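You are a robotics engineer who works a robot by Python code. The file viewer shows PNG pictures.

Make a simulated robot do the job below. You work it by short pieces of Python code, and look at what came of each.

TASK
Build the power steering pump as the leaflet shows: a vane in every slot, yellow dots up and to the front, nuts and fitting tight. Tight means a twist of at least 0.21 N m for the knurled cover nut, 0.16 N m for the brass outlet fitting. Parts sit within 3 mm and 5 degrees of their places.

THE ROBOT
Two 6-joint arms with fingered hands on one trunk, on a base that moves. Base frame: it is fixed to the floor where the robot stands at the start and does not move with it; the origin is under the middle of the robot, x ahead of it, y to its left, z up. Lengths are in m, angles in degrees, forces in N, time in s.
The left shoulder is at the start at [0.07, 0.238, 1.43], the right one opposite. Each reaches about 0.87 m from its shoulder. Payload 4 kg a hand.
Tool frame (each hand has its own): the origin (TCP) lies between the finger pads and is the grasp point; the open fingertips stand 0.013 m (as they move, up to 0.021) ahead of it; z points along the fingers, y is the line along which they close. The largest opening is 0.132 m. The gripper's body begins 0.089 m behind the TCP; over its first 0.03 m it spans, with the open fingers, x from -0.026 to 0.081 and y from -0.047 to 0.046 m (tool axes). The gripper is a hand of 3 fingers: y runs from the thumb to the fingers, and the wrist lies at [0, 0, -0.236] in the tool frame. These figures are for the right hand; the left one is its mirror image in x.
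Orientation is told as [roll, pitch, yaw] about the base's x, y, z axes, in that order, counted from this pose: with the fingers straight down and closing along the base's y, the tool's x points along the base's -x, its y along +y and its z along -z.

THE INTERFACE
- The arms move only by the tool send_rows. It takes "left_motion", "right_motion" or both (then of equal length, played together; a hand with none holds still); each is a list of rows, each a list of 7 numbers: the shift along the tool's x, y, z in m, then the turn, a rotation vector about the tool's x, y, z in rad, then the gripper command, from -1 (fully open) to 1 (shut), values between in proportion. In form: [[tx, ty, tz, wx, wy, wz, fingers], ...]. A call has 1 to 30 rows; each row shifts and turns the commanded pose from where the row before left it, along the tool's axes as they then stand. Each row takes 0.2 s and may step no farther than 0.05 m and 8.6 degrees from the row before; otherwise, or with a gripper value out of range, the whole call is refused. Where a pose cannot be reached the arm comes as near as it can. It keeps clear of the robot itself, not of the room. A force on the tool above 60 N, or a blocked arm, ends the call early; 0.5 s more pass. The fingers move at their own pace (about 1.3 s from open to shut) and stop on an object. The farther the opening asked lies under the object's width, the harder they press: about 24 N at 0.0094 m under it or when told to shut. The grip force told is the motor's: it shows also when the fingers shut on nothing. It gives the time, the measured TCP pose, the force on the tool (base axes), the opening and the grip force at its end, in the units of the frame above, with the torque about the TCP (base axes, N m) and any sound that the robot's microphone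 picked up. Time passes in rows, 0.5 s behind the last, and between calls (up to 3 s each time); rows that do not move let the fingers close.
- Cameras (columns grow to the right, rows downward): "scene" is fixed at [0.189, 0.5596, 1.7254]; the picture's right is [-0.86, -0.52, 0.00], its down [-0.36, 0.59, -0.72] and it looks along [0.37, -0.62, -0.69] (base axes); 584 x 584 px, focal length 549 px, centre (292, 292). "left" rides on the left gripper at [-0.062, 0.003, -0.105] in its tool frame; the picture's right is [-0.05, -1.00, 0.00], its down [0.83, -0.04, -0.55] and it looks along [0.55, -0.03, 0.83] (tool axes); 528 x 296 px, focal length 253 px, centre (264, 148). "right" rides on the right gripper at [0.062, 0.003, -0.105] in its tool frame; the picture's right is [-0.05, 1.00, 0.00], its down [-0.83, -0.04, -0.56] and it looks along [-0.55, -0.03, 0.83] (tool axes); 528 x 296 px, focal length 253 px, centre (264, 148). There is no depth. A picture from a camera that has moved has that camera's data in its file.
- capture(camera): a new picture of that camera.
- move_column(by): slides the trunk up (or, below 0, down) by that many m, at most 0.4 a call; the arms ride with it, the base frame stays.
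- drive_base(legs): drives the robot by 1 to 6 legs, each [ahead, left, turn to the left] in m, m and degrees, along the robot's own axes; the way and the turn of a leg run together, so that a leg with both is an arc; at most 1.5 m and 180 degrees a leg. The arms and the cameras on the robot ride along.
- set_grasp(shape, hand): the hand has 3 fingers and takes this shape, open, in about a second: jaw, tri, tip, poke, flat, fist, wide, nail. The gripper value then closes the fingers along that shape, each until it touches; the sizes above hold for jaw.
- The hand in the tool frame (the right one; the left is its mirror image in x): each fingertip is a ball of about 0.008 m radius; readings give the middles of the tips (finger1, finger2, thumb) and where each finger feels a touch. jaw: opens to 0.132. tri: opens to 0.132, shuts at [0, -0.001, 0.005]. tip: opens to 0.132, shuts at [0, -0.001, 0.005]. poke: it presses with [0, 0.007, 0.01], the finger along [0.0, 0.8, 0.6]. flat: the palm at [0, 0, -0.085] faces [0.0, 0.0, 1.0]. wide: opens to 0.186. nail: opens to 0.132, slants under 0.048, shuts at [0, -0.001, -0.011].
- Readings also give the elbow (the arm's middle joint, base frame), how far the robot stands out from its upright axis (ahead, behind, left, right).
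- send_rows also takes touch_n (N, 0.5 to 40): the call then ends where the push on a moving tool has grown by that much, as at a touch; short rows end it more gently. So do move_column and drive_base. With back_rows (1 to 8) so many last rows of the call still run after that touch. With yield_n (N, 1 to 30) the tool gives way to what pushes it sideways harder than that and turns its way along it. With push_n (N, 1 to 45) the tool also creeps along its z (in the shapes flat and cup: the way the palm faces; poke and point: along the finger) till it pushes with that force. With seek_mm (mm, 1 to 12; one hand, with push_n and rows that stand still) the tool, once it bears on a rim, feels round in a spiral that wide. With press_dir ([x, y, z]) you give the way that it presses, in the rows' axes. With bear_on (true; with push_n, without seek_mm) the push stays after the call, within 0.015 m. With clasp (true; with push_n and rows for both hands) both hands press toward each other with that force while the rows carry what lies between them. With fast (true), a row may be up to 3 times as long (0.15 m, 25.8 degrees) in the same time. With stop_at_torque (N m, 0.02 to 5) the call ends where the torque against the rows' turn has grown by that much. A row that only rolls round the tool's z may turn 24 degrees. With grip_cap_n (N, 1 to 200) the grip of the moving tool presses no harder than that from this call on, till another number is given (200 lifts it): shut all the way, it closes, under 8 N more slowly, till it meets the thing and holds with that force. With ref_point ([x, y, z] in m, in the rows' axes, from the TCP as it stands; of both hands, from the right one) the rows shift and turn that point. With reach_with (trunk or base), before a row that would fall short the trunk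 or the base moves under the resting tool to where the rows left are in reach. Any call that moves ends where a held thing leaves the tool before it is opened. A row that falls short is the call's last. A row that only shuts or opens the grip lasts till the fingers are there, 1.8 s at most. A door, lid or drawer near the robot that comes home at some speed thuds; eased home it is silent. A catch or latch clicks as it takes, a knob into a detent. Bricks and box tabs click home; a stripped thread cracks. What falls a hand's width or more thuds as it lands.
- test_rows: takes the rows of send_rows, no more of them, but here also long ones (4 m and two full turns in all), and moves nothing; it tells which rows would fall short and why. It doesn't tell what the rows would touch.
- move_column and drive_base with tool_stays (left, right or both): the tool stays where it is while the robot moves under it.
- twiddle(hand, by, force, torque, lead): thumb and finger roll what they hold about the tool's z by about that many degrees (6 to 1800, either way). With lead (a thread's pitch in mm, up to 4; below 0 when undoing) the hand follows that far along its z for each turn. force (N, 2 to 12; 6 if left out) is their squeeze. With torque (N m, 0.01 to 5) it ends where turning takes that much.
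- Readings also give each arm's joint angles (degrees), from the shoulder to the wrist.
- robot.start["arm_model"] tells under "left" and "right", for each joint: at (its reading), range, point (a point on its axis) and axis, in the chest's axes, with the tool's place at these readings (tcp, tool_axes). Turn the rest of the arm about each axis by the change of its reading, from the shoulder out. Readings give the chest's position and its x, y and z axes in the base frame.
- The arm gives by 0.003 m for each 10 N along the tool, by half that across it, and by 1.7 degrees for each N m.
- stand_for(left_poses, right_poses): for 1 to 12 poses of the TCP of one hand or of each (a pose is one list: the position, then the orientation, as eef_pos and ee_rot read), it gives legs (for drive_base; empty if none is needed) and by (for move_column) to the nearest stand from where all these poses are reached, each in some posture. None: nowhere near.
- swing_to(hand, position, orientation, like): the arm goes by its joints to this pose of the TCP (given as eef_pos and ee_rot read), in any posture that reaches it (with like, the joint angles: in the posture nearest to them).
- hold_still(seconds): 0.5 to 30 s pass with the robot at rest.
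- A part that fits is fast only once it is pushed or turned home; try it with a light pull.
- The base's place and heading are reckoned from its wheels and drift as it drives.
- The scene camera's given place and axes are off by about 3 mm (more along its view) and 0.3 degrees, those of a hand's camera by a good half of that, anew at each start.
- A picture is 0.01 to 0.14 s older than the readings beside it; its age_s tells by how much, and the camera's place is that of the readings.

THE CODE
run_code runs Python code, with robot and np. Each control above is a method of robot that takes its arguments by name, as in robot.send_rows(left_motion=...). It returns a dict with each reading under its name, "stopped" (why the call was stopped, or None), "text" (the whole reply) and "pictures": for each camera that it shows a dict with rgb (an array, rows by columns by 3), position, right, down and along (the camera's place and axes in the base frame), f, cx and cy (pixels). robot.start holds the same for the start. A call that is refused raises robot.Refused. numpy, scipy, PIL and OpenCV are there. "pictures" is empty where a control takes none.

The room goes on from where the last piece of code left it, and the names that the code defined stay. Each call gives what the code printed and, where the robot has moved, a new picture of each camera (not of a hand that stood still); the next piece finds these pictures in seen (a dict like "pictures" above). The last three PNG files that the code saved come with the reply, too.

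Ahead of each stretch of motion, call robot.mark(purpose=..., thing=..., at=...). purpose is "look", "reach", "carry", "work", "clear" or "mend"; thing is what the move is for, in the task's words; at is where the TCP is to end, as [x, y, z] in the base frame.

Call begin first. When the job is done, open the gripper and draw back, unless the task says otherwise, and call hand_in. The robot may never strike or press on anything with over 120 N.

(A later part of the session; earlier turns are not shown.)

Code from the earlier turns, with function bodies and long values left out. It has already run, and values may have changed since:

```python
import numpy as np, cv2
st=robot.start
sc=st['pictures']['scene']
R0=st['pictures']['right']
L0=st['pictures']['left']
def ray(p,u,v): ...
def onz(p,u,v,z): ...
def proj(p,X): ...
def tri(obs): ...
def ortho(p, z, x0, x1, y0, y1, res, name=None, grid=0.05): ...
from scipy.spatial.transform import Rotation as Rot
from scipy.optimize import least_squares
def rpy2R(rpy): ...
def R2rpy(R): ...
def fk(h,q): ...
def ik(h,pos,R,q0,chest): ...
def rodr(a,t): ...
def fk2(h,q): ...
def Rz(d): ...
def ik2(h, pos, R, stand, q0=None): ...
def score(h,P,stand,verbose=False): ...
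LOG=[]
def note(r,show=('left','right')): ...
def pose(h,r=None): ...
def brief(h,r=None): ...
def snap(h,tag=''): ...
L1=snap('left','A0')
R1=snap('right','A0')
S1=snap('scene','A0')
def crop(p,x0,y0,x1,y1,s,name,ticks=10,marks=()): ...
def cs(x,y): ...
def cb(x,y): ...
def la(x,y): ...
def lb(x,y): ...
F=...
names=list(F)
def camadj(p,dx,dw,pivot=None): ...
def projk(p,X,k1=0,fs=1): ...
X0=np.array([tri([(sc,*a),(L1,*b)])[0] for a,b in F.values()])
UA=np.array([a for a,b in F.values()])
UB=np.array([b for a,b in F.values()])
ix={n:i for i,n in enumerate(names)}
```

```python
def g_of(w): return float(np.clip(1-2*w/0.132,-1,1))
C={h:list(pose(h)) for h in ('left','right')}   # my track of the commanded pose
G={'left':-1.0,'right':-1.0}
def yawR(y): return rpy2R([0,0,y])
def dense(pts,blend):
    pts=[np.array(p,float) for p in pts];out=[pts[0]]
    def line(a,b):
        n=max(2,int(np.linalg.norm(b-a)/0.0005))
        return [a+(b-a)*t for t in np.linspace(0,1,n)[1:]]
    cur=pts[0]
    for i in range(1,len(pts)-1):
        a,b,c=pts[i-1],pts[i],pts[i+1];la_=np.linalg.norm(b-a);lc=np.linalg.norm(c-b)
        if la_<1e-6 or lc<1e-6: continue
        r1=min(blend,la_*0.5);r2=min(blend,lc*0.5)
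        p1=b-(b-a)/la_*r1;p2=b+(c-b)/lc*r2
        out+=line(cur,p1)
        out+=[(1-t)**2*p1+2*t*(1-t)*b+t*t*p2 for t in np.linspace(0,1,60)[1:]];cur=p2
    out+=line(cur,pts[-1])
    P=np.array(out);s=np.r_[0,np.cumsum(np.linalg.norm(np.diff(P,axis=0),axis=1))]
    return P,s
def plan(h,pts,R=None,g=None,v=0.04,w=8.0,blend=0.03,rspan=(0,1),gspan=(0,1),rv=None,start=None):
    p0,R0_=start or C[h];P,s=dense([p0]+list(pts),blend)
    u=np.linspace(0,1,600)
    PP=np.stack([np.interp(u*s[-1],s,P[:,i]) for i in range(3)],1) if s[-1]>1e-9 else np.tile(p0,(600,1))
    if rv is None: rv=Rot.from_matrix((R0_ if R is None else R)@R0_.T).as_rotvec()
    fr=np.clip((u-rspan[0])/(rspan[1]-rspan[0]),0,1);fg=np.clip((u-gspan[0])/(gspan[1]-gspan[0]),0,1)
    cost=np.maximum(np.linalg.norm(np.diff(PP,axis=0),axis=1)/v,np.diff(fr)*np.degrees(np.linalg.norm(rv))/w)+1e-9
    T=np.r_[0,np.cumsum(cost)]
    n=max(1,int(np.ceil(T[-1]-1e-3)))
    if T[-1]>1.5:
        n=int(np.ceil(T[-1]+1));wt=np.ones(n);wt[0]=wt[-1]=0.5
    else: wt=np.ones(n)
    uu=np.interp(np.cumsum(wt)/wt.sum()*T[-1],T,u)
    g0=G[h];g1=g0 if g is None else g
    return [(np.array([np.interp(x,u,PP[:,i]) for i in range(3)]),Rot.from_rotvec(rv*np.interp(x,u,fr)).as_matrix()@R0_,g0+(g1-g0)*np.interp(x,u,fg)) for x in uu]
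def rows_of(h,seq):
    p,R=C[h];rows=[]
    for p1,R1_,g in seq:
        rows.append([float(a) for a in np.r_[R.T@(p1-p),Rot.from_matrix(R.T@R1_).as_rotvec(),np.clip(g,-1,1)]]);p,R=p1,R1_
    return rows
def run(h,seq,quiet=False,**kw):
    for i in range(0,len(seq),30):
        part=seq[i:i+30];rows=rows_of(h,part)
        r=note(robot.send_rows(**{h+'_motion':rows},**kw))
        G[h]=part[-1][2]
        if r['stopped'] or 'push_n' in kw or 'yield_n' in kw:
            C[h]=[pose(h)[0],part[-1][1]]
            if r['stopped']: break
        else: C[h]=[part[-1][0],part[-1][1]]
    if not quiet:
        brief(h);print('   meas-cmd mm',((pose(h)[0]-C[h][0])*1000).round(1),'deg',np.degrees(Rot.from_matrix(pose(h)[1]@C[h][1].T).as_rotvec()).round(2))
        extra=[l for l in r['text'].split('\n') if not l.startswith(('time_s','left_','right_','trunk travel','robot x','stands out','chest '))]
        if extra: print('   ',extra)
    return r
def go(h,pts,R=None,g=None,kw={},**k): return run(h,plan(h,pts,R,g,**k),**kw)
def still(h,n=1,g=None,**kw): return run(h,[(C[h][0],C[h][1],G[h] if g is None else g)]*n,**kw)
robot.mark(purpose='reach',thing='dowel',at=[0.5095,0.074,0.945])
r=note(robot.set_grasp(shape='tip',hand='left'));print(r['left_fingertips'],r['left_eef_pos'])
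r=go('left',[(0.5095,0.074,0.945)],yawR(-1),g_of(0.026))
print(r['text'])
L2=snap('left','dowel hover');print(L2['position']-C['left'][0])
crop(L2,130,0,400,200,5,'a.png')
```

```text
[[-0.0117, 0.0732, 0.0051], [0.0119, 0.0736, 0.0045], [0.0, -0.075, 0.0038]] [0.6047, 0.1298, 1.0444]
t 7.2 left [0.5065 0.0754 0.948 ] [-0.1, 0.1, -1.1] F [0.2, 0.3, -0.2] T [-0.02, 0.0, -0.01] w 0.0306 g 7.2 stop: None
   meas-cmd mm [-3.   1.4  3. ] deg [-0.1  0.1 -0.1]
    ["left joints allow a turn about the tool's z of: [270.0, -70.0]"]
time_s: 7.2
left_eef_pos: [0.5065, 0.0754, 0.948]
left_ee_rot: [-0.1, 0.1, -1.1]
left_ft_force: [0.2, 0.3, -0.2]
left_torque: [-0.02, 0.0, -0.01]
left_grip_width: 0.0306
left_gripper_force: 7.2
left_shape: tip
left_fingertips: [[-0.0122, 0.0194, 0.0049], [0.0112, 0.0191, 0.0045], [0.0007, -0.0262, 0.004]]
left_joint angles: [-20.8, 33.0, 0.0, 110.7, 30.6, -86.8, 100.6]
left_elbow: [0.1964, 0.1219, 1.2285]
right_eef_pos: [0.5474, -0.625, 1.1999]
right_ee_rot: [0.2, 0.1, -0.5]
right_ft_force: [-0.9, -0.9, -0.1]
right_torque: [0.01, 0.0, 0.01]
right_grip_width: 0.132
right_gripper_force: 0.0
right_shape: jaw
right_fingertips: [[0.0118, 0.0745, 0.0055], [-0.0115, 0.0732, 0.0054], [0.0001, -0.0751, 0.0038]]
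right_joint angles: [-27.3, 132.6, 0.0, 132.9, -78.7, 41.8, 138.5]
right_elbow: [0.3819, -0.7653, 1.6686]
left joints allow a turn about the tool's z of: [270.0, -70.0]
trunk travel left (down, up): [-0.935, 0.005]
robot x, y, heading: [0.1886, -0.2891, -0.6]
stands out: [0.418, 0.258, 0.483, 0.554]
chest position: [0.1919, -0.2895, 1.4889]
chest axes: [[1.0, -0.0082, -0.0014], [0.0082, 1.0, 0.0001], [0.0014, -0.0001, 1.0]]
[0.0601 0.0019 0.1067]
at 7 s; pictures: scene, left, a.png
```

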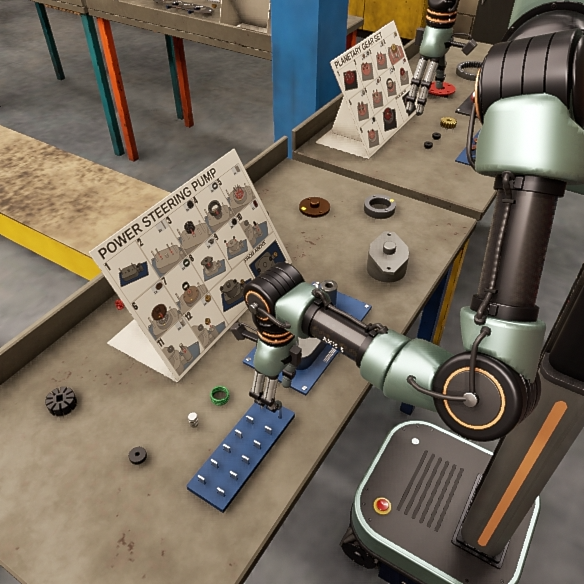

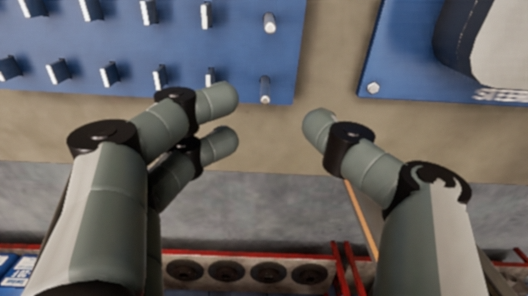

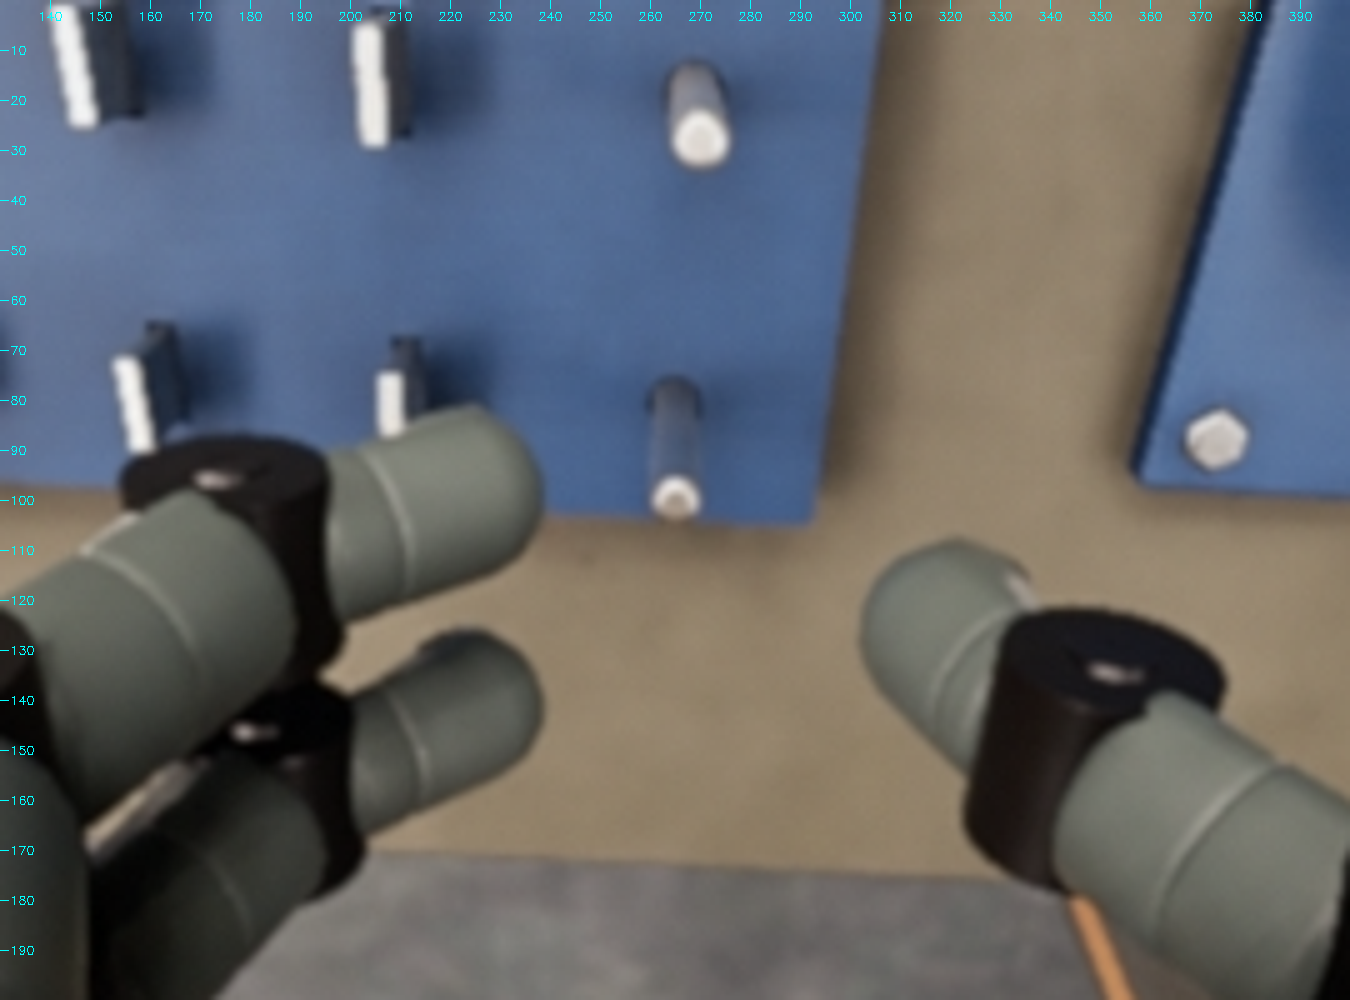

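```python
L3=snap('left','dowel hover2');print(L3['position']-C['left'][0],L3['position']-L2['position'])
crop(L3,130,0,400,200,5,'a.png')
S2=snap('scene');crop(S2,220,310,330,440,8,'b.png')
print(robot.test_rows(left_motion=[[0,0,0.001,0,0,0,G['left']]])['text'])
```

```text
[0.0601 0.0019 0.1067] [0. 0. 0.]
every row is in reach
left fingertips at the last pose, as now bent (base frame): [[0.52, 0.095, 0.941], [0.496, 0.095, 0.94], [0.507, 0.05, 0.941]]
at 7 s; pictures: scene, a.png, b.png
```

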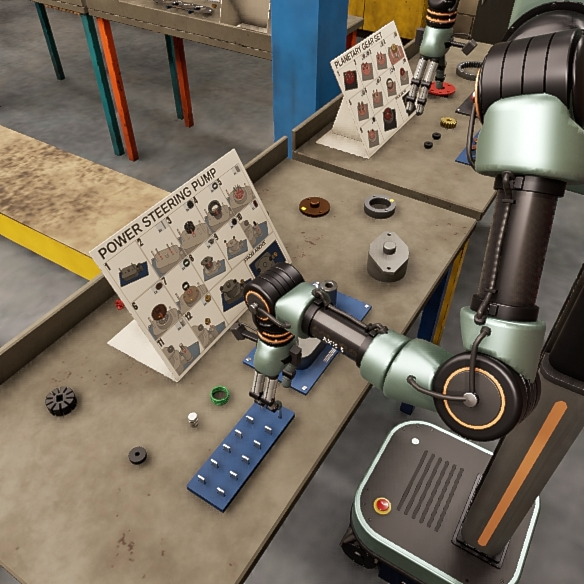

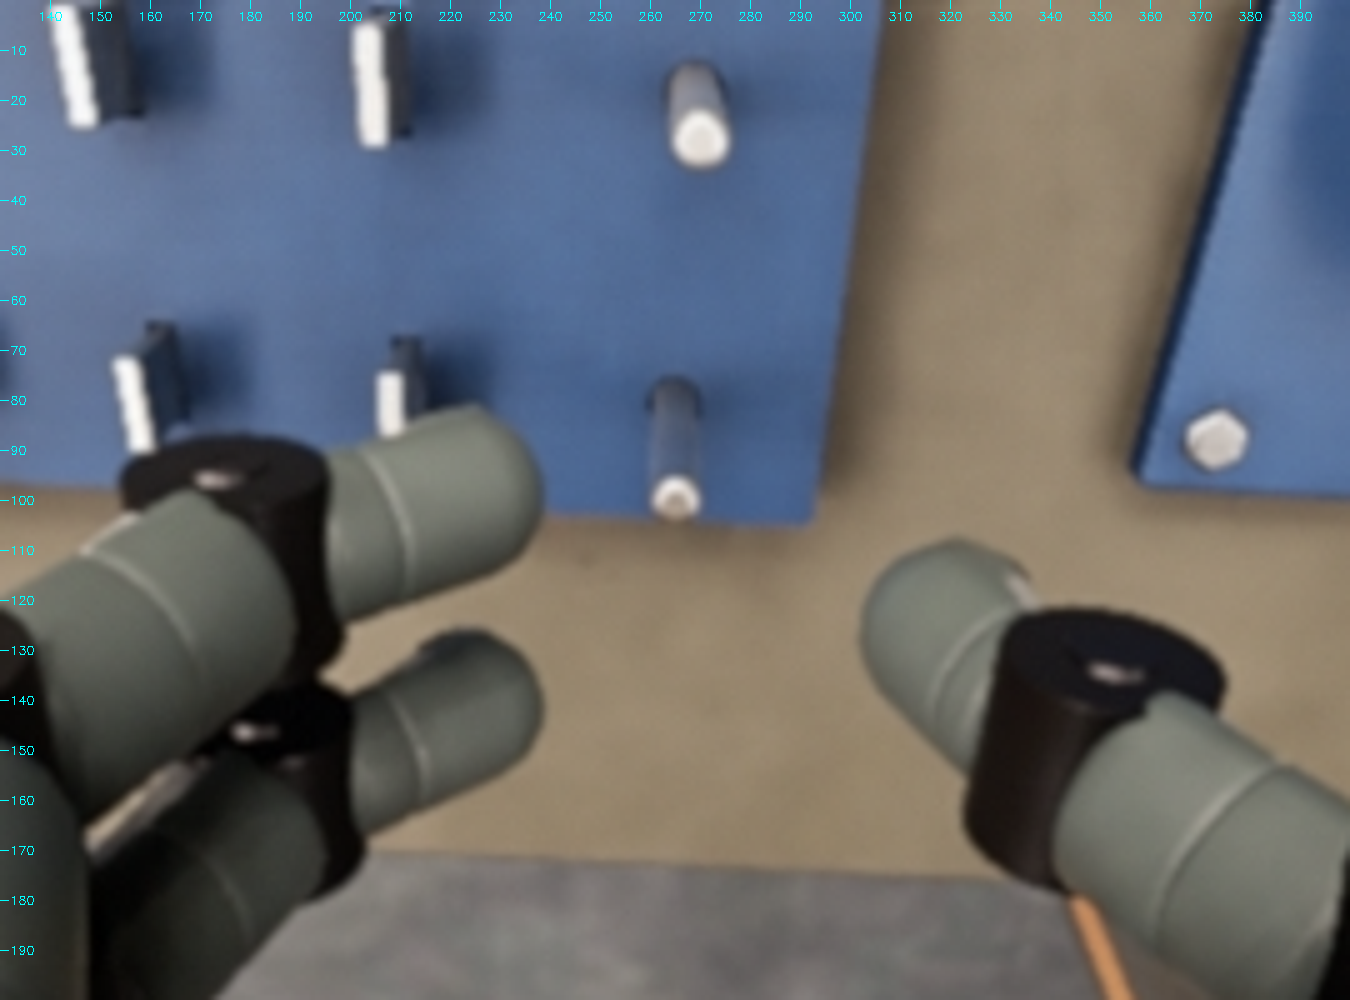

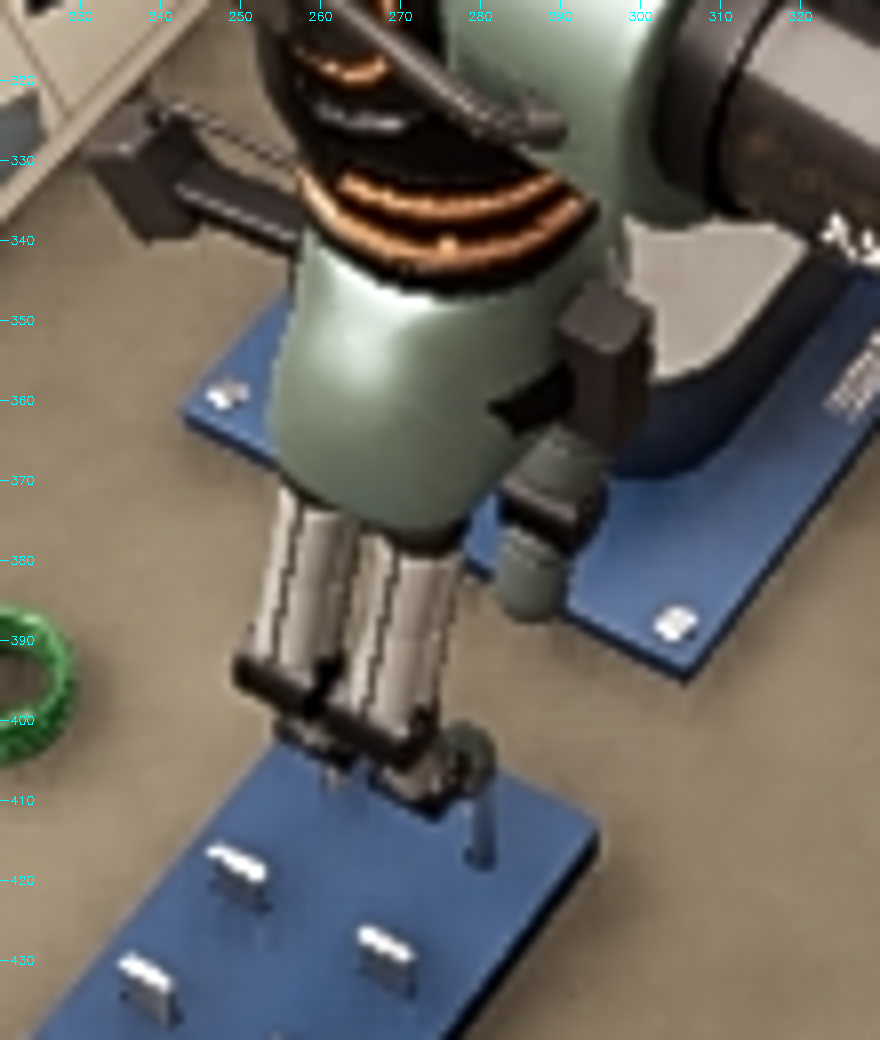

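```python
from scipy.ndimage import map_coordinates, gaussian_filter
def fimg(p):
    if '_f' not in p:
        a=np.array(p['rgb']).astype(float)/255; p['_f']=a**1.0
    return p['_f']
def edge_search(p,uv,nrm,rad=3.0,pol=0,chan=None):
    # sub-pixel strongest edge along the normals; pol=+1: brighter toward +normal
    im=fimg(p);t=np.arange(-rad-1,rad+1.01,0.25);tg=np.stack([-nrm[:,1],nrm[:,0]],1)
    prof=0
    for o in (-0.7,0,0.7):
        q=uv[:,None,:]+t[None,:,None]*nrm[:,None,:]+o*tg[:,None,:]
        prof=prof+np.stack([map_coordinates(im[...,c],[q[...,1]-.5,q[...,0]-.5],order=3,mode='nearest') for c in range(3)],-1)/3
    d=(prof[:,4:]-prof[:,:-4]);tt=t[2:-2]
    if chan is not None: g=d@np.array(chan,float)*(pol if pol else 1); g=g if pol else np.abs(g)
    elif pol: g=d.mean(-1)*pol
    else: g=np.linalg.norm(d,axis=-1)/1.73
    k=np.argmax(g,1);ok=(k>0)&(k<g.shape[1]-1);k=np.clip(k,1,g.shape[1]-2);i=np.arange(len(k))
    a,b,c=g[i,k-1],g[i,k],g[i,k+1];off=0.5*(a-c)/np.minimum(a-2*b+c,-1e-9)
    s=tt[k]+0.25*np.clip(off,-1,1)
    H_,W_=im.shape[:2];ok&=(uv[:,0]>3)&(uv[:,0]<W_-3)&(uv[:,1]>3)&(uv[:,1]<H_-3)
    return uv+s[:,None]*nrm,np.where(ok,b,0)
def toolcam(h,dx=(0,0,0),dw=(0,0,0)):
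    if h=='left': c=dict(position=np.array([-0.062,0.003,-0.105]),right=np.array([-0.0513,-0.9987,-0.0002]),along=np.array([0.5533,-0.0286,0.8325]))
    else: c=dict(position=np.array([0.062,0.003,-0.105]),right=np.array([-0.0503,0.9987,0.0005]),along=np.array([-0.5548,-0.0279,0.8315]))
    c['along']/=np.linalg.norm(c['along']);c['right']-=c['along']*(c['right']@c['along']);c['right']/=np.linalg.norm(c['right']);c['down']=np.cross(c['along'],c['right'])
    c.update(f=253.4,cx=264.,cy=148.);return camadj(c,np.array(dx),np.array(dw))
for p,r in ((R0,st),(R1,LOG[1])):
    tp,tR=pose('right',r);print(tR.T@(p['position']-tp),tR.T@p['right'],tR.T@p['along'])
def sil(c,X,r,ang):
    d=np.array(X)-c['position'];D=np.linalg.norm(d);d/=D
    e1=c['right']-d*(c['right']@d);e1/=np.linalg.norm(e1);e2=np.cross(d,e1);a=np.radians(ang)
    rr=r*np.sqrt(1-(r/D)**2);cc=np.array(X)-d*r*r/D
    return proj(c,cc+rr*(np.cos(a)[:,None]*e1+np.sin(a)[:,None]*e2))
tc=toolcam('left');A360=np.arange(0,361,10)
crop(L3,170,70,370,190,7,'a.png',marks=[sil(tc,X,0.008,A360) for X in LOG[-1]['left_fingertips']])
crop(L1,40,60,480,180,3.4,'b.png',marks=[sil(tc,X,0.008,A360) for X in st['left_fingertips']])
```

```text
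[ 0.063   0.0033 -0.1038] [-0.0539  0.9985  0.001 ] [-0.5551 -0.0309  0.8312]
[ 0.0624  0.0046 -0.1046] [-0.0493  0.9988  0.0005] [-0.5545 -0.0278  0.8317]
at 7 s; pictures: a.png, b.png
```

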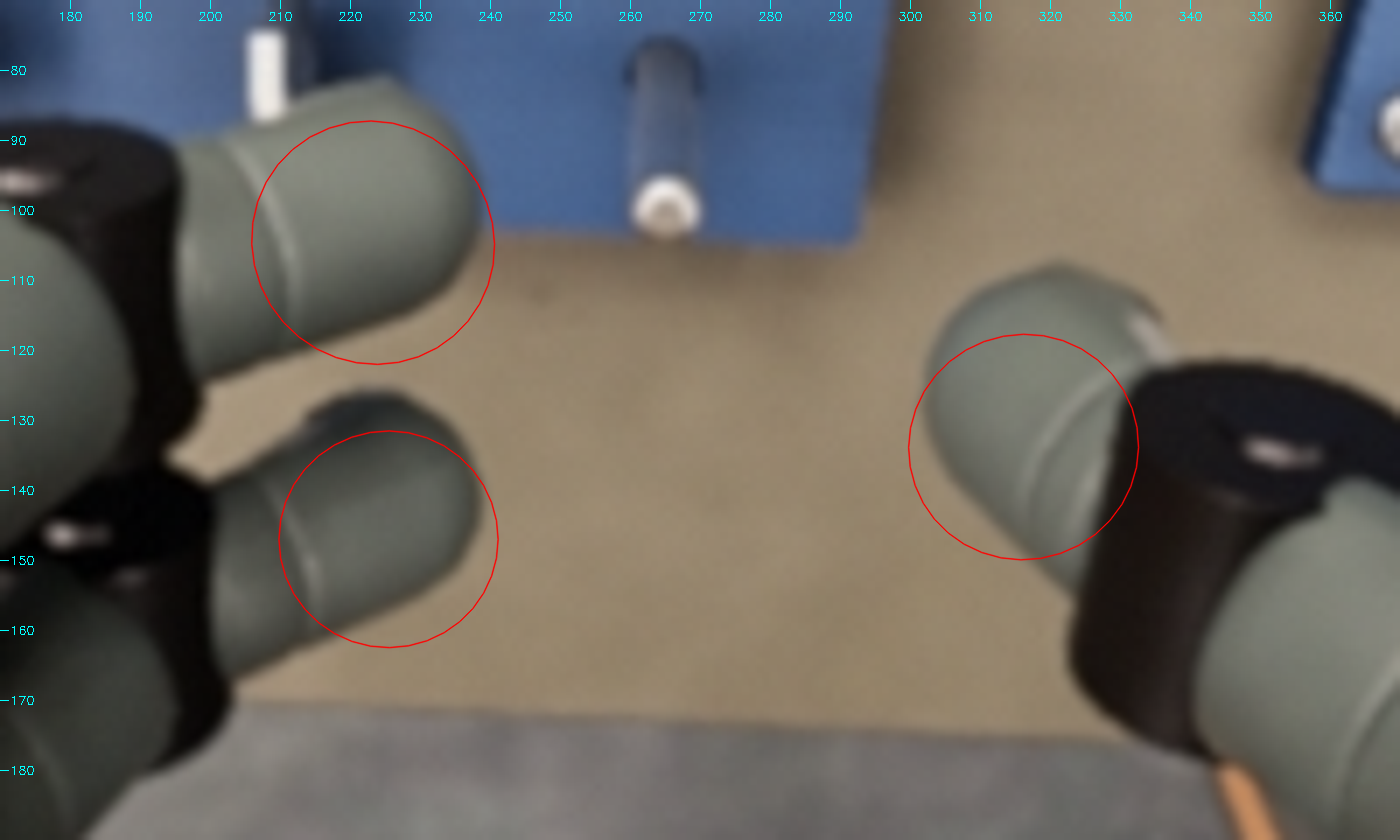

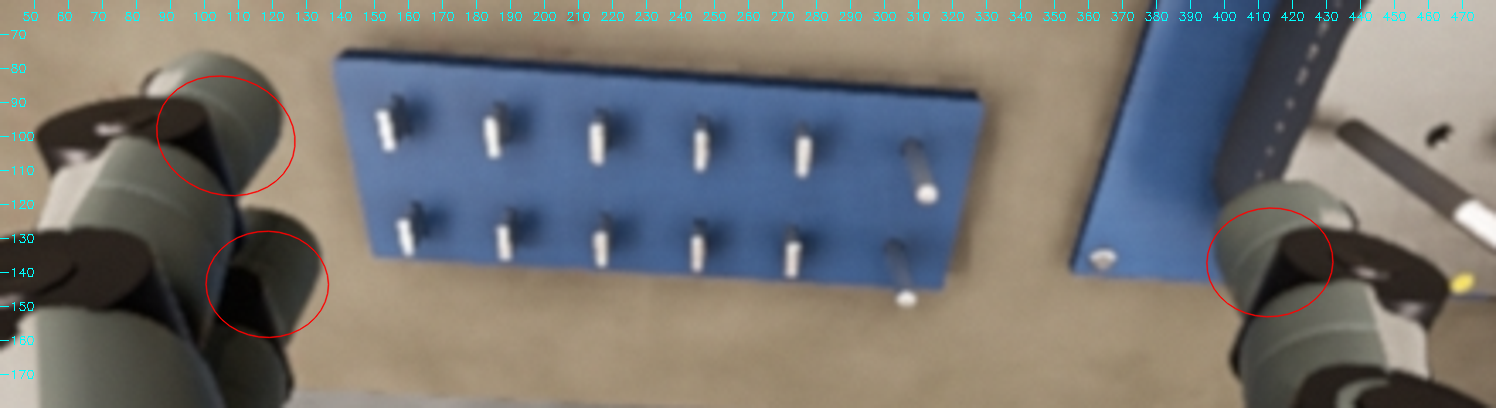

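```python
P=dict(zt=0.860,pz=0.866,px0=-0.0803,px1=0.0684,py0=-0.165,py1=0.1125,
 tz=0.872,tx0=-0.088,tx1=-0.013,ty0=0.1627,ty1=0.379,
 fz=0.908,fx0=-0.056,fx1=0.056,fy0=-0.076,fy1=0.076,fr=0.025,
 hy=0.035,sy=0.0633,sz=0.979,dotx=-0.05,doty=0.0,scz=0.869,scin=0.0085,
 vz=0.887,vx0=-0.070,vx1=-0.030,vy0=0.2233,vl=0.007,vt=0.002,dy=0.1853,dz=0.908,
 twx=0.0,twy=-0.112,twz=0.93,twR=0.019,twr=0.009)
def seg(a,b,n,m=0.06):
    t=np.linspace(m,1-m,n)[:,None];a=np.array(a,float);b=np.array(b,float)
    return a+(b-a)*t,np.tile((b-a)/np.linalg.norm(b-a),(n,1))
def circ(c,r,n,a0=0,a1=360):
    a=np.radians(np.linspace(a0,a1,n,endpoint=(a1-a0<360)))
    return np.array(c)+r*np.stack([np.cos(a),np.sin(a),0*a],1),np.stack([-np.sin(a),np.cos(a),0*a],1)
def rect(name,x0,x1,y0,y1,z,nx,ny,r=0):
    # counter-clockwise; outward = tangent x up
    return {name+'N':seg((x0,y1-r,z),(x0,y0+r,z),ny),name+'R':seg((x0+r,y0,z),(x1-r,y0,z),nx),name+'F':seg((x1,y0+r,z),(x1,y1-r,z),ny),name+'L':seg((x1-r,y1,z),(x0+r,y1,z),nx)}
def model(P):
    m={}
    m.update(rect('plate',P['px0'],P['px1'],P['py0'],P['py1'],P['pz'],16,28))
    m.update(rect('tray',P['tx0'],P['tx1'],P['ty0'],P['ty1'],P['tz'],10,22))
    m.update(rect('face',P['fx0'],P['fx1'],P['fy0'],P['fy1'],P['fz'],12,16,P['fr']))
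    m['dot']=circ((P['dotx'],P['doty'],P['fz']),P.get('dotr',0.0035),10)
    m['towerO']=circ((P['twx'],P['twy'],P['twz']),P['twR'],24);m['towerI']=circ((P['twx'],P['twy'],P['twz']),P['twr'],14)
    for j,k in enumerate(('N','F')):
        for i in range(5):
            x=P['vx%d'%j];y=P['vy0']+0.034*i
            r_=rect('v',x-P['vl'],x+P['vl'],y-P['vt'],y+P['vt'],P['vz'],3,1);r_['vN']=seg((x-P['vl'],y+1e-4,P['vz']),(x-P['vl'],y-1e-4,P['vz']),1);r_['vF']=seg((x+P['vl'],y-1e-4,P['vz']),(x+P['vl'],y+1e-4,P['vz']),1)
            r_['vR']=seg((x-P['vl'],y-P['vt'],P['vz']),(x+P['vl'],y-P['vt'],P['vz']),3,.25);r_['vL']=seg((x+P['vl'],y+P['vt'],P['vz']),(x-P['vl'],y+P['vt'],P['vz']),3,.25)
            m['vane%s%d'%(k,i)]=(np.concatenate([a[0] for a in r_.values()]),np.concatenate([a[1] for a in r_.values()]))
        m['dowel'+k]=circ((P['vx%d'%j],P['dy'],P['dz']),P.get('dr',0.003),8)
    for k,(x,y) in dict(NL=(P['px0']+P['scin'],P['py1']-P['scin']),FL=(P['px1']-P['scin'],P['py1']-P['scin']),NR=(P['px0']+P['scin'],P['py0']+P['scin']),FR=(P['px1']-P['scin'],P['py0']+P['scin'])).items():
        m['screw'+k]=circ((x,y,P['scz']),P.get('scr',0.0045),10)
    return m
def toW(p,T):
    # T=(x,y,deg): pose of the pump frame W in the robot's reckoned frame
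    Rr=Rz(-T[2]);q={k:v for k,v in p.items() if k in('f','cx','cy','rgb')}
    q['position']=Rr@(p['position']-np.array([T[0],T[1],0]))
    for k in ('right','down','along'): q[k]=Rr@p[k]
    return q
def pts_fit(p,T0,corr):
    def f(T): return np.concatenate([proj(toW(p,T),X)-uv for X,uv in corr])
    s=least_squares(f,T0,x_scale=[.001,.001,.1]);return s.x,s.fun.round(1)
TA,e=pts_fit(L1,(0.574,-0.113,-1.6),[((P['tx1'],P['ty1'],P['tz']),la(56,122)),((P['tx0'],P['ty0'],P['tz']),la(1313,598)),((P['px0'],P['py1'],P['pz']),lb(108,982)),((P['px1'],P['py1'],P['pz']),lb(389,97)),((P['dotx'],0,P['fz']),lb(911,1002))])
print(TA,e)
def show(p,c,m,name,box=None,s=None,extra=()):
    box=box or (0,0,p['rgb'].shape[1],p['rgb'].shape[0]);s=s or min(1500/(box[2]-box[0]),1100/(box[3]-box[1]))
    mk=[proj(c,X) for X,t in m.values() if ((X-c['position'])@c['along']).min()>0.02]
    return crop(p,*box,s,name,ticks=20 if s<4 else 10,marks=mk+list(extra))
sc['W']=toW(camadj(sc,np.array([0.0007,-0.0009,0.0012]),np.radians([-0.2216,-0.1987,-0.0425])),(0.5672,-0.1037,-1.4))
L1['W']=toW(L1,TA);L3['W']=toW(L3,TA);R0['W']=toW(R0,(0.5672,-0.1037,-1.4));R1['W']=toW(R1,TA)
show(sc,sc['W'],model(P),'a.png',(180,270,380,520));show(L3,L3['W'],model(P),'b.png');show(R0,R0['W'],model(P),'c.png',(280,90,528,220));
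```

```text
[ 0.5731 -0.1127 -1.6528] [ 0.3 -0.  -0.2 -0.3 -0.3 -0.2 -0.1  0.3  0.3 -0. ]
at 7 s; pictures: a.png, b.png, c.png
```

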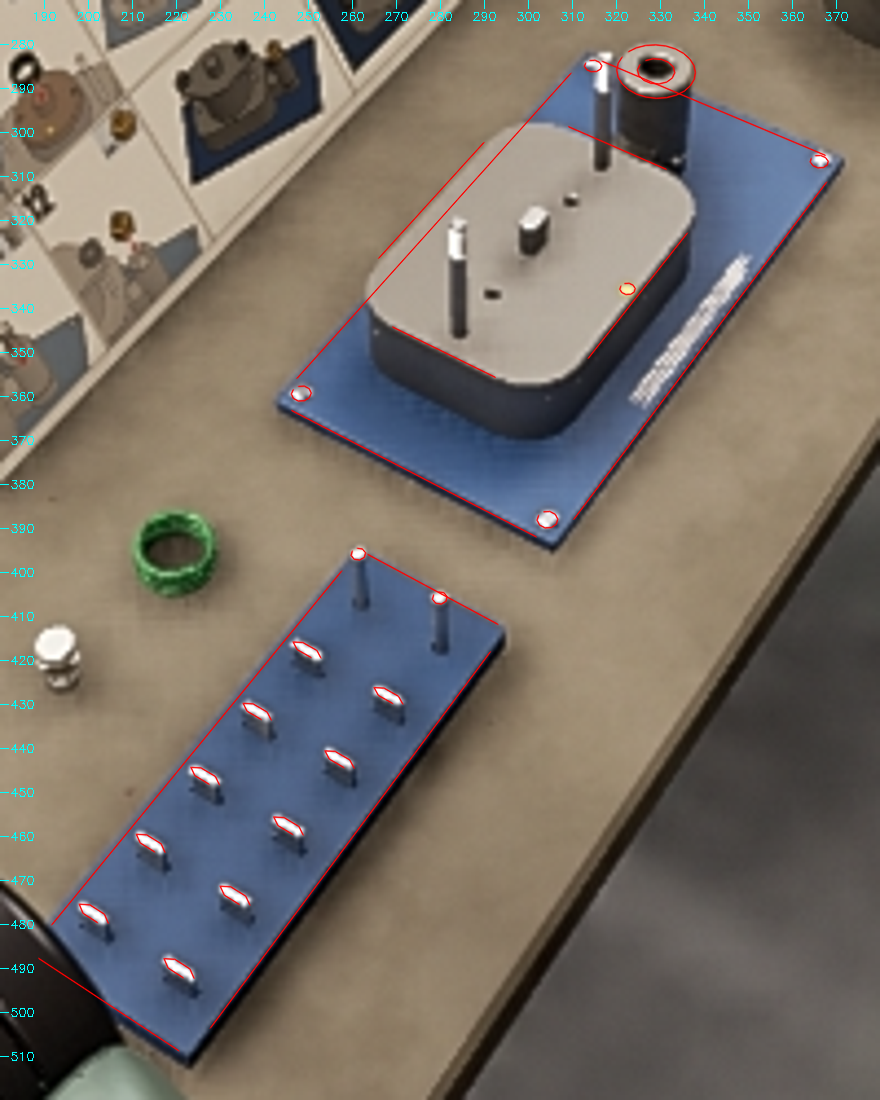

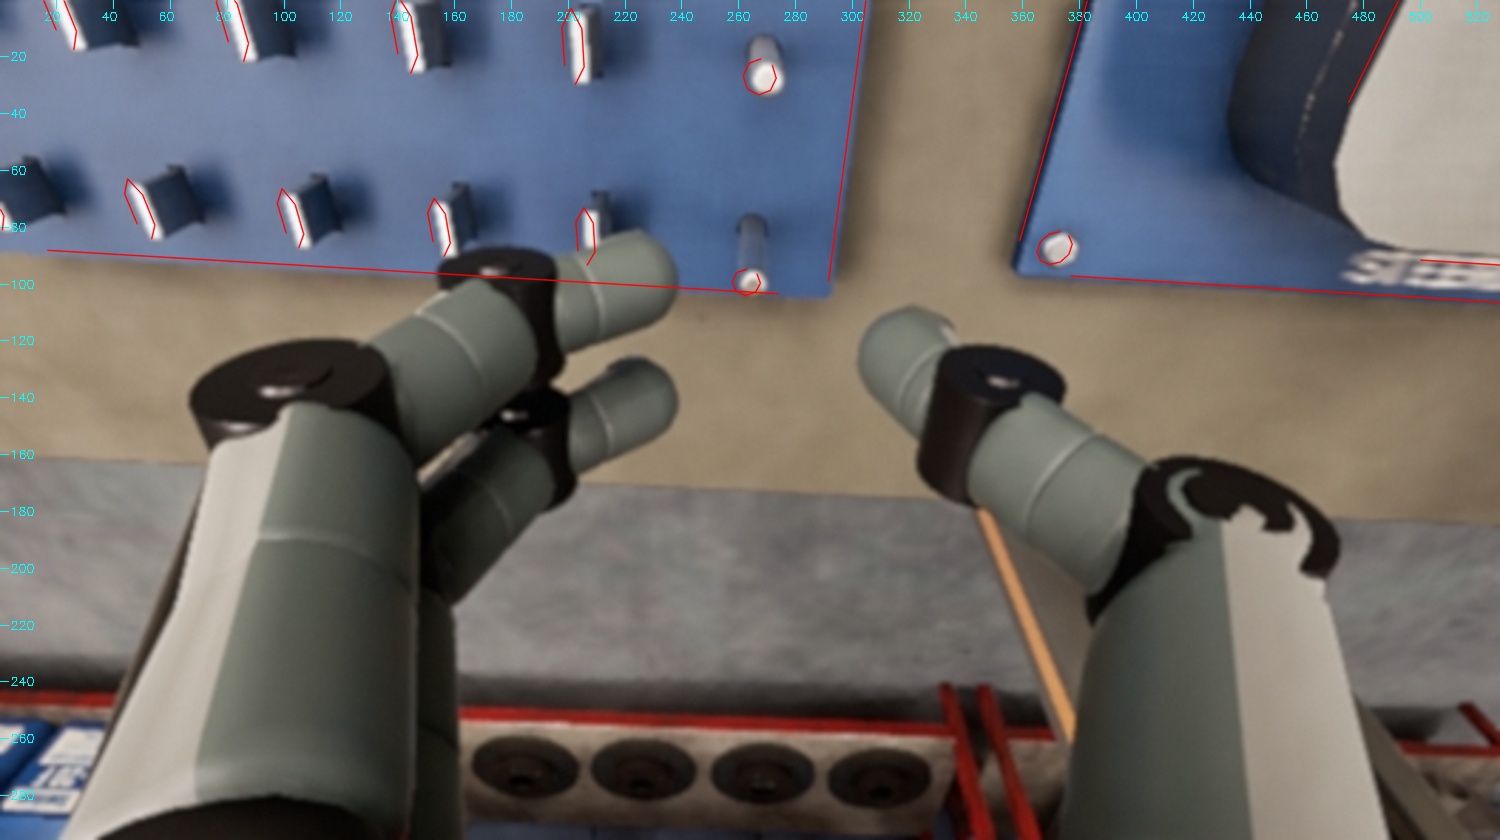

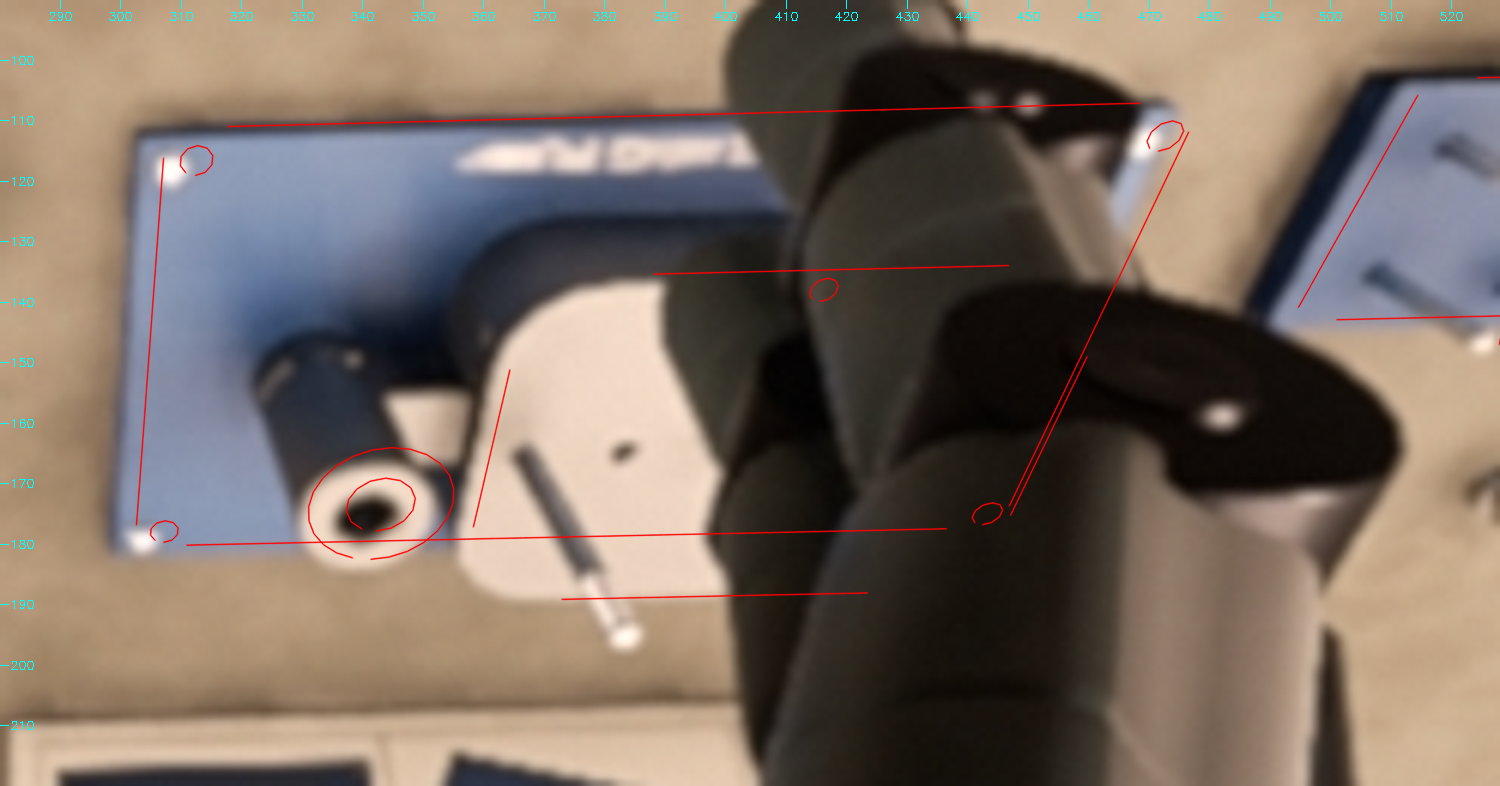

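```python
def samp(p,uv):
    im=fimg(p);return np.stack([map_coordinates(im[...,c],[uv[:,1]-.5,uv[:,0]-.5],order=1,mode='nearest') for c in range(3)],-1)
OCC=[]   # extra occluders: (cx,cy,r,z0,z1)
def hidden(c,X,name):
    t=np.linspace(0.004,0.25,120)[None,:,None];d=c['position']-X;d/=np.linalg.norm(d,axis=1)[:,None]
    Q=X[:,None,:]+t*d[:,None,:];h=np.zeros(len(X),bool);m=0.002
    if name.startswith(('plate','screw','tray')):
        ax=np.maximum(np.abs(Q[...,0])-(P['fx1']-P['fr']),0);ay=np.maximum(np.abs(Q[...,1])-(P['fy1']-P['fr']),0)
        h|=((np.hypot(ax,ay)<P['fr']+m)&(Q[...,2]<P['fz']+m)).any(1)
    oc=[(0,P['sy'],0.004,0.9,P['sz']),(0,-P['sy'],0.004,0.9,P['sz'])]+[o[1:] for o in OCC if not name.startswith(o[0])]
    if not name.startswith('tower'): oc.append((P['twx'],P['twy'],P['twR'],0.86,P['twz']))
    for cx,cy,r,z0,z1 in oc:
        h|=((np.hypot(Q[...,0]-cx,Q[...,1]-cy)<r+m)&(Q[...,2]<z1+m)&(Q[...,2]>z0)).any(1)
    return h
SKIP=set()
def isblue(c): return (c[:,2]>c[:,0]*1.15)&(c[:,2]>0.2)
def measure(p,m,rad=2.5,only=None,skip=None):
    c=p['W'];obs=[];skip=p.get('skip',SKIP) if skip is None else skip
    for n,(X,T) in m.items():
        if n in skip or (only and not n.startswith(only)): continue
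        if ((X-c['position'])@c['along']).min()<0.02: continue
        uv=proj(c,X);tg=proj(c,X+T*1e-4)-uv;tg/=np.linalg.norm(tg,axis=1)[:,None]
        out=np.cross(T,[0,0,1.]);o2=proj(c,X+out*1e-4)-uv
        nr=np.stack([-tg[:,1],tg[:,0]],1);nr*=np.sign((nr*o2).sum(1))[:,None]
        H_,W_=p['rgb'].shape[:2];ok=(uv[:,0]>4)&(uv[:,0]<W_-4)&(uv[:,1]>4)&(uv[:,1]<H_-4)
        if not ok.any(): continue
        ok&=~hidden(c,X,n)
        if 'mask' in p: ok&=p['mask'][np.clip(uv[:,1].astype(int),0,H_-1),np.clip(uv[:,0].astype(int),0,W_-1)]==0
        if not ok.any(): continue
        kind=0;wt=np.ones(len(X))
        if n.startswith(('plate','tray')):
            th=0.006 if n[0]=='p' else 0.012
            side=((proj(c,X-[0,0,th])-uv)*nr).sum(1)
            if side.mean()>0.4:
                q,s=edge_search(p,uv,nr,rad,-1,(0,.3,.7));wt=np.where(side>2,1,0.3);kind=1
            else: q,s=edge_search(p,uv,nr,rad,-1,(-.7,0,.7))
            ok&=(s>0.04)&isblue(samp(p,q-2.5*nr))
        elif n.startswith('dot'):
            q,s=edge_search(p,uv,nr,rad,-1,(.35,.35,-.7));ok&=s>0.04
        elif n.startswith(('face','towerO')):
            q,s=edge_search(p,uv,nr,rad,-1,(.7,.3,0));ok&=(s>0.05)&(samp(p,q-2*nr).min(1)>0.3);kind=1
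        elif n.startswith('towerI'):
            q,s=edge_search(p,uv,nr,rad,1);ok&=s>0.06;kind=2
        elif n.startswith(('vane','dowel','screw')):
            q,s=edge_search(p,uv,nr,min(rad,2.0),-1,(.7,.3,0));ok&=(s>0.12)&(samp(p,q-1.2*nr).min(1)>0.55);kind=3;wt*=0.5
        else:
            sp=SPEC[[k for k in SPEC if n.startswith(k)][0]]
            q,s=edge_search(p,uv,nr,rad,sp[0],sp[1]);ok&=s>sp[2];kind=sp[3]
        if ok.any(): obs.append((n,np.where(ok)[0],q[ok],nr[ok],wt[ok],kind))
    return obs
SPEC={}
BIAS=np.array([0,0.15,-0.15,0.35])
def resid(c,m,obs):
    if not obs: return np.zeros(0)
    X=np.concatenate([m[o[0]][0][o[1]] for o in obs]);q=np.concatenate([o[2] for o in obs]);nr=np.concatenate([o[3] for o in obs]);w=np.concatenate([o[4] for o in obs]);b=np.concatenate([np.full(len(o[1]),BIAS[o[5]]) for o in obs])
    return (((proj(c,X)-q)*nr).sum(1)+b)*w/0.25
def rob(r,k=1.5): return np.sign(r)*k*np.sqrt(np.log1p((r/k)**2))
def ba(pics,keys,rads=(3.5,2,1.5),modelf=None,verbose=True,sig=None,fixcam=False,tilt=0.25):
    modelf=modelf or model;P0=dict(P)
    for p in pics: p.setdefault('W0',dict(p['W']))
    for rad in rads:
        m=modelf(P);ob=[measure(p,m,rad) for p in pics];base=[p['W'] for p in pics];Pb=dict(P);nk=len(keys)
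        def unpack(x):
            Q=dict(Pb)
            for i,k in enumerate(keys): Q[k]=Pb[k]+x[i]*1e-3
            cs_=base if fixcam else [camadj(b,x[nk+6*j:nk+6*j+3]*1e-3,x[nk+6*j+3:nk+6*j+6]*3e-3) for j,b in enumerate(base)]
            return Q,cs_
        cache={}
        def f(x):
            Q,cs_=unpack(x);key=x[:nk].tobytes()
            if key not in cache: cache[key]=modelf(Q)
            mm=cache[key];r=[]
            for p,c,o in zip(pics,cs_,ob):
                r.append(rob(resid(c,mm,o),1.5 if rad<3 else 4))
                if not fixcam:
                    A=np.stack([c[k] for k in('right','down','along')],1);B=np.stack([p['W0'][k] for k in('right','down','along')],1)
                    r.append(cv2.Rodrigues(A@B.T)[0].ravel()/np.radians([tilt,tilt,1.0]));r.append((c['position']-p['W0']['position'])/[0.01,0.01,0.003])
            r.append([(Q[k]-P0[k])/((sig or {}).get(k,0.003)) for k in keys])
            return np.concatenate(r)
        s=least_squares(f,np.zeros(nk+(0 if fixcam else 6*len(pics))),method='lm',diff_step=None,max_nfev=1500)
        Q,cs_=unpack(s.x);P.update(Q)
        for p,c in zip(pics,cs_): p['W']=c
    cov=np.linalg.pinv(s.jac.T@s.jac);sd=np.sqrt(np.diag(cov));m=modelf(P)
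    if verbose:
        if keys: print({k:(round(P[k]*1000,2),round(sd[i],2)) for i,k in enumerate(keys)})
        for j,(p,o) in enumerate(zip(pics,ob)):
            r=resid(p['W'],m,o)*.25
            A=np.stack([p['W'][k] for k in('right','down','along')],1);B=np.stack([p['W0'][k] for k in('right','down','along')],1)
            print(p.get('tag',''),'n',len(r),'med px %.2f'%np.median(np.abs(r)),'pos',(p['W']['position']*1000).round(2),'d',((p['W']['position']-p['W0']['position'])*1000).round(1),'rot',np.degrees(cv2.Rodrigues(A@B.T)[0].ravel()).round(2),'sd',sd[nk+6*j:nk+6*j+3].round(2))
def polymask(p,polys,grow=3):
    mk=np.zeros(p['rgb'].shape[:2],np.uint8)
    for pl in polys: cv2.fillPoly(mk,[np.int32(pl)],1)
    p['mask']=cv2.dilate(mk,np.ones((2*grow+1,2*grow+1),np.uint8))
OPENMASK=[[(0,296),(0,135),(45,90),(80,78),(105,72),(124,90),(120,120),(137,130),(127,200),(150,296)],[(385,296),(402,200),(396,130),(415,110),(440,115),(468,140),(500,195),(495,296)]]
polymask(L1,OPENMASK)
polymask(L3,[[(10,296),(65,130),(150,90),(224,78),(240,98),(240,150),(165,215),(165,296)],[(370,296),(375,215),(300,130),(318,105),(380,125),(475,180),(500,296)]])
polymask(R0,[[(0,296),(35,195),(70,135),(110,117),(135,125),(130,200),(152,296)],[(378,296),(400,180),(387,140),(398,92),(420,80),(470,105),(512,155),(512,296)]]);R1['mask']=R0['mask']
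polymask(sc,[[(100,500),(160,460),(200,480),(270,584),(100,584)]]);sc['tag']='scene'
R0['W']['position']=R0['W']['position']+[0.0,0.005,0]
P.update(twR=0.0165,twr=0.0075)
ba([sc,L1,L3,R0],['pz','px0','px1','py0','py1','tx0','tx1','ty0','ty1','fz','fx0','fx1','fy0','fy1','dotx','doty','scz','scin','vz','vl','vt','dy','dz','twx','twy','twz','twR','twr','vx1'])
show(L1,L1['W'],model(P),'a.png',(130,0,528,170));show(L3,L3['W'],model(P),'b.png',(0,0,528,140));show(R0,R0['W'],model(P),'c.png',(280,90,528,220));
```

```text
{'pz': (np.float64(867.63), np.float64(0.42)), 'px0': (np.float64(-80.52), np.float64(0.24)), 'px1': (np.float64(68.12), np.float64(0.29)), 'py0': (np.float64(-165.53), np.float64(0.76)), 'py1': (np.float64(113.31), np.float64(0.28)), 'tx0': (np.float64(-88.34), np.float64(0.14)), 'tx1': (np.float64(-11.94), np.float64(0.16)), 'ty0': (np.float64(162.97), np.float64(0.15)), 'ty1': (np.float64(379.56), np.float64(0.22)), 'fz': (np.float64(907.09), np.float64(0.31)), 'fx0': (np.float64(-54.2), np.float64(0.19)), 'fx1': (np.float64(54.05), np.float64(0.25)), 'fy0': (np.float64(-74.23), np.float64(0.58)), 'fy1': (np.float64(75.93), np.float64(0.34)), 'dotx': (np.float64(-50.35), np.float64(0.32)), 'doty': (np.float64(0.72), np.float64(0.49)), 'scz': (np.float64(869.92), np.float64(0.46)), 'scin': (np.float64(8.61), np.float64(0.13)), 'vz': (np.float64(886.34), np.float64(0.24)), 'vl': (np.float64(6.15), np.float64(0.08)), 'vt': (np.float64(1.43), np.float64(0.04)), 'dy': (np.float64(185.36), np.float64(0.18)), 'dz': (np.float64(907.76), np.float64(0.36)), 'twx': (np.float64(0.12), np.float64(0.32)), 'twy': (np.float64(-110.18), np.float64(0.64)), 'twz': (np.float64(932.46), np.float64(0.41)), 'twR': (np.float64(17.4), np.float64(0.1)), 'twr': (np.float64(7.91),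 np.float64(0.12)), 'vx1': (np.float64(-29.93), np.float64(0.15))}
scene n 322 med px 0.06 pos [-395.1   650.95 1727.36] d [-1.5 -2.   0.8] rot [ 0.12 -0.01  0.11] sd [1.97 1.69 1.94]
A0 n 224 med px 0.10 pos [  88.82  245.65 1149.53] d [-0.  -0.  -1.2] rot [-0.03  0.02 -0.11] sd [0.58 0.58 0.46]
dowel hover2 n 119 med px 0.08 pos [  -9.17  189.9  1051.03] d [-0.2  1.5 -0.7] rot [-0.05 -0.13 -0.2 ] sd [0.41 0.28 0.33]
 n 112 med px 0.10 pos [-262.38 -225.95 1245.82] d [-0.3  0.3  1.1] rot [0.08 0.32 0.02] sd [1.2  1.52 1.37]
at 7 s; pictures: a.png, b.png, c.png
```

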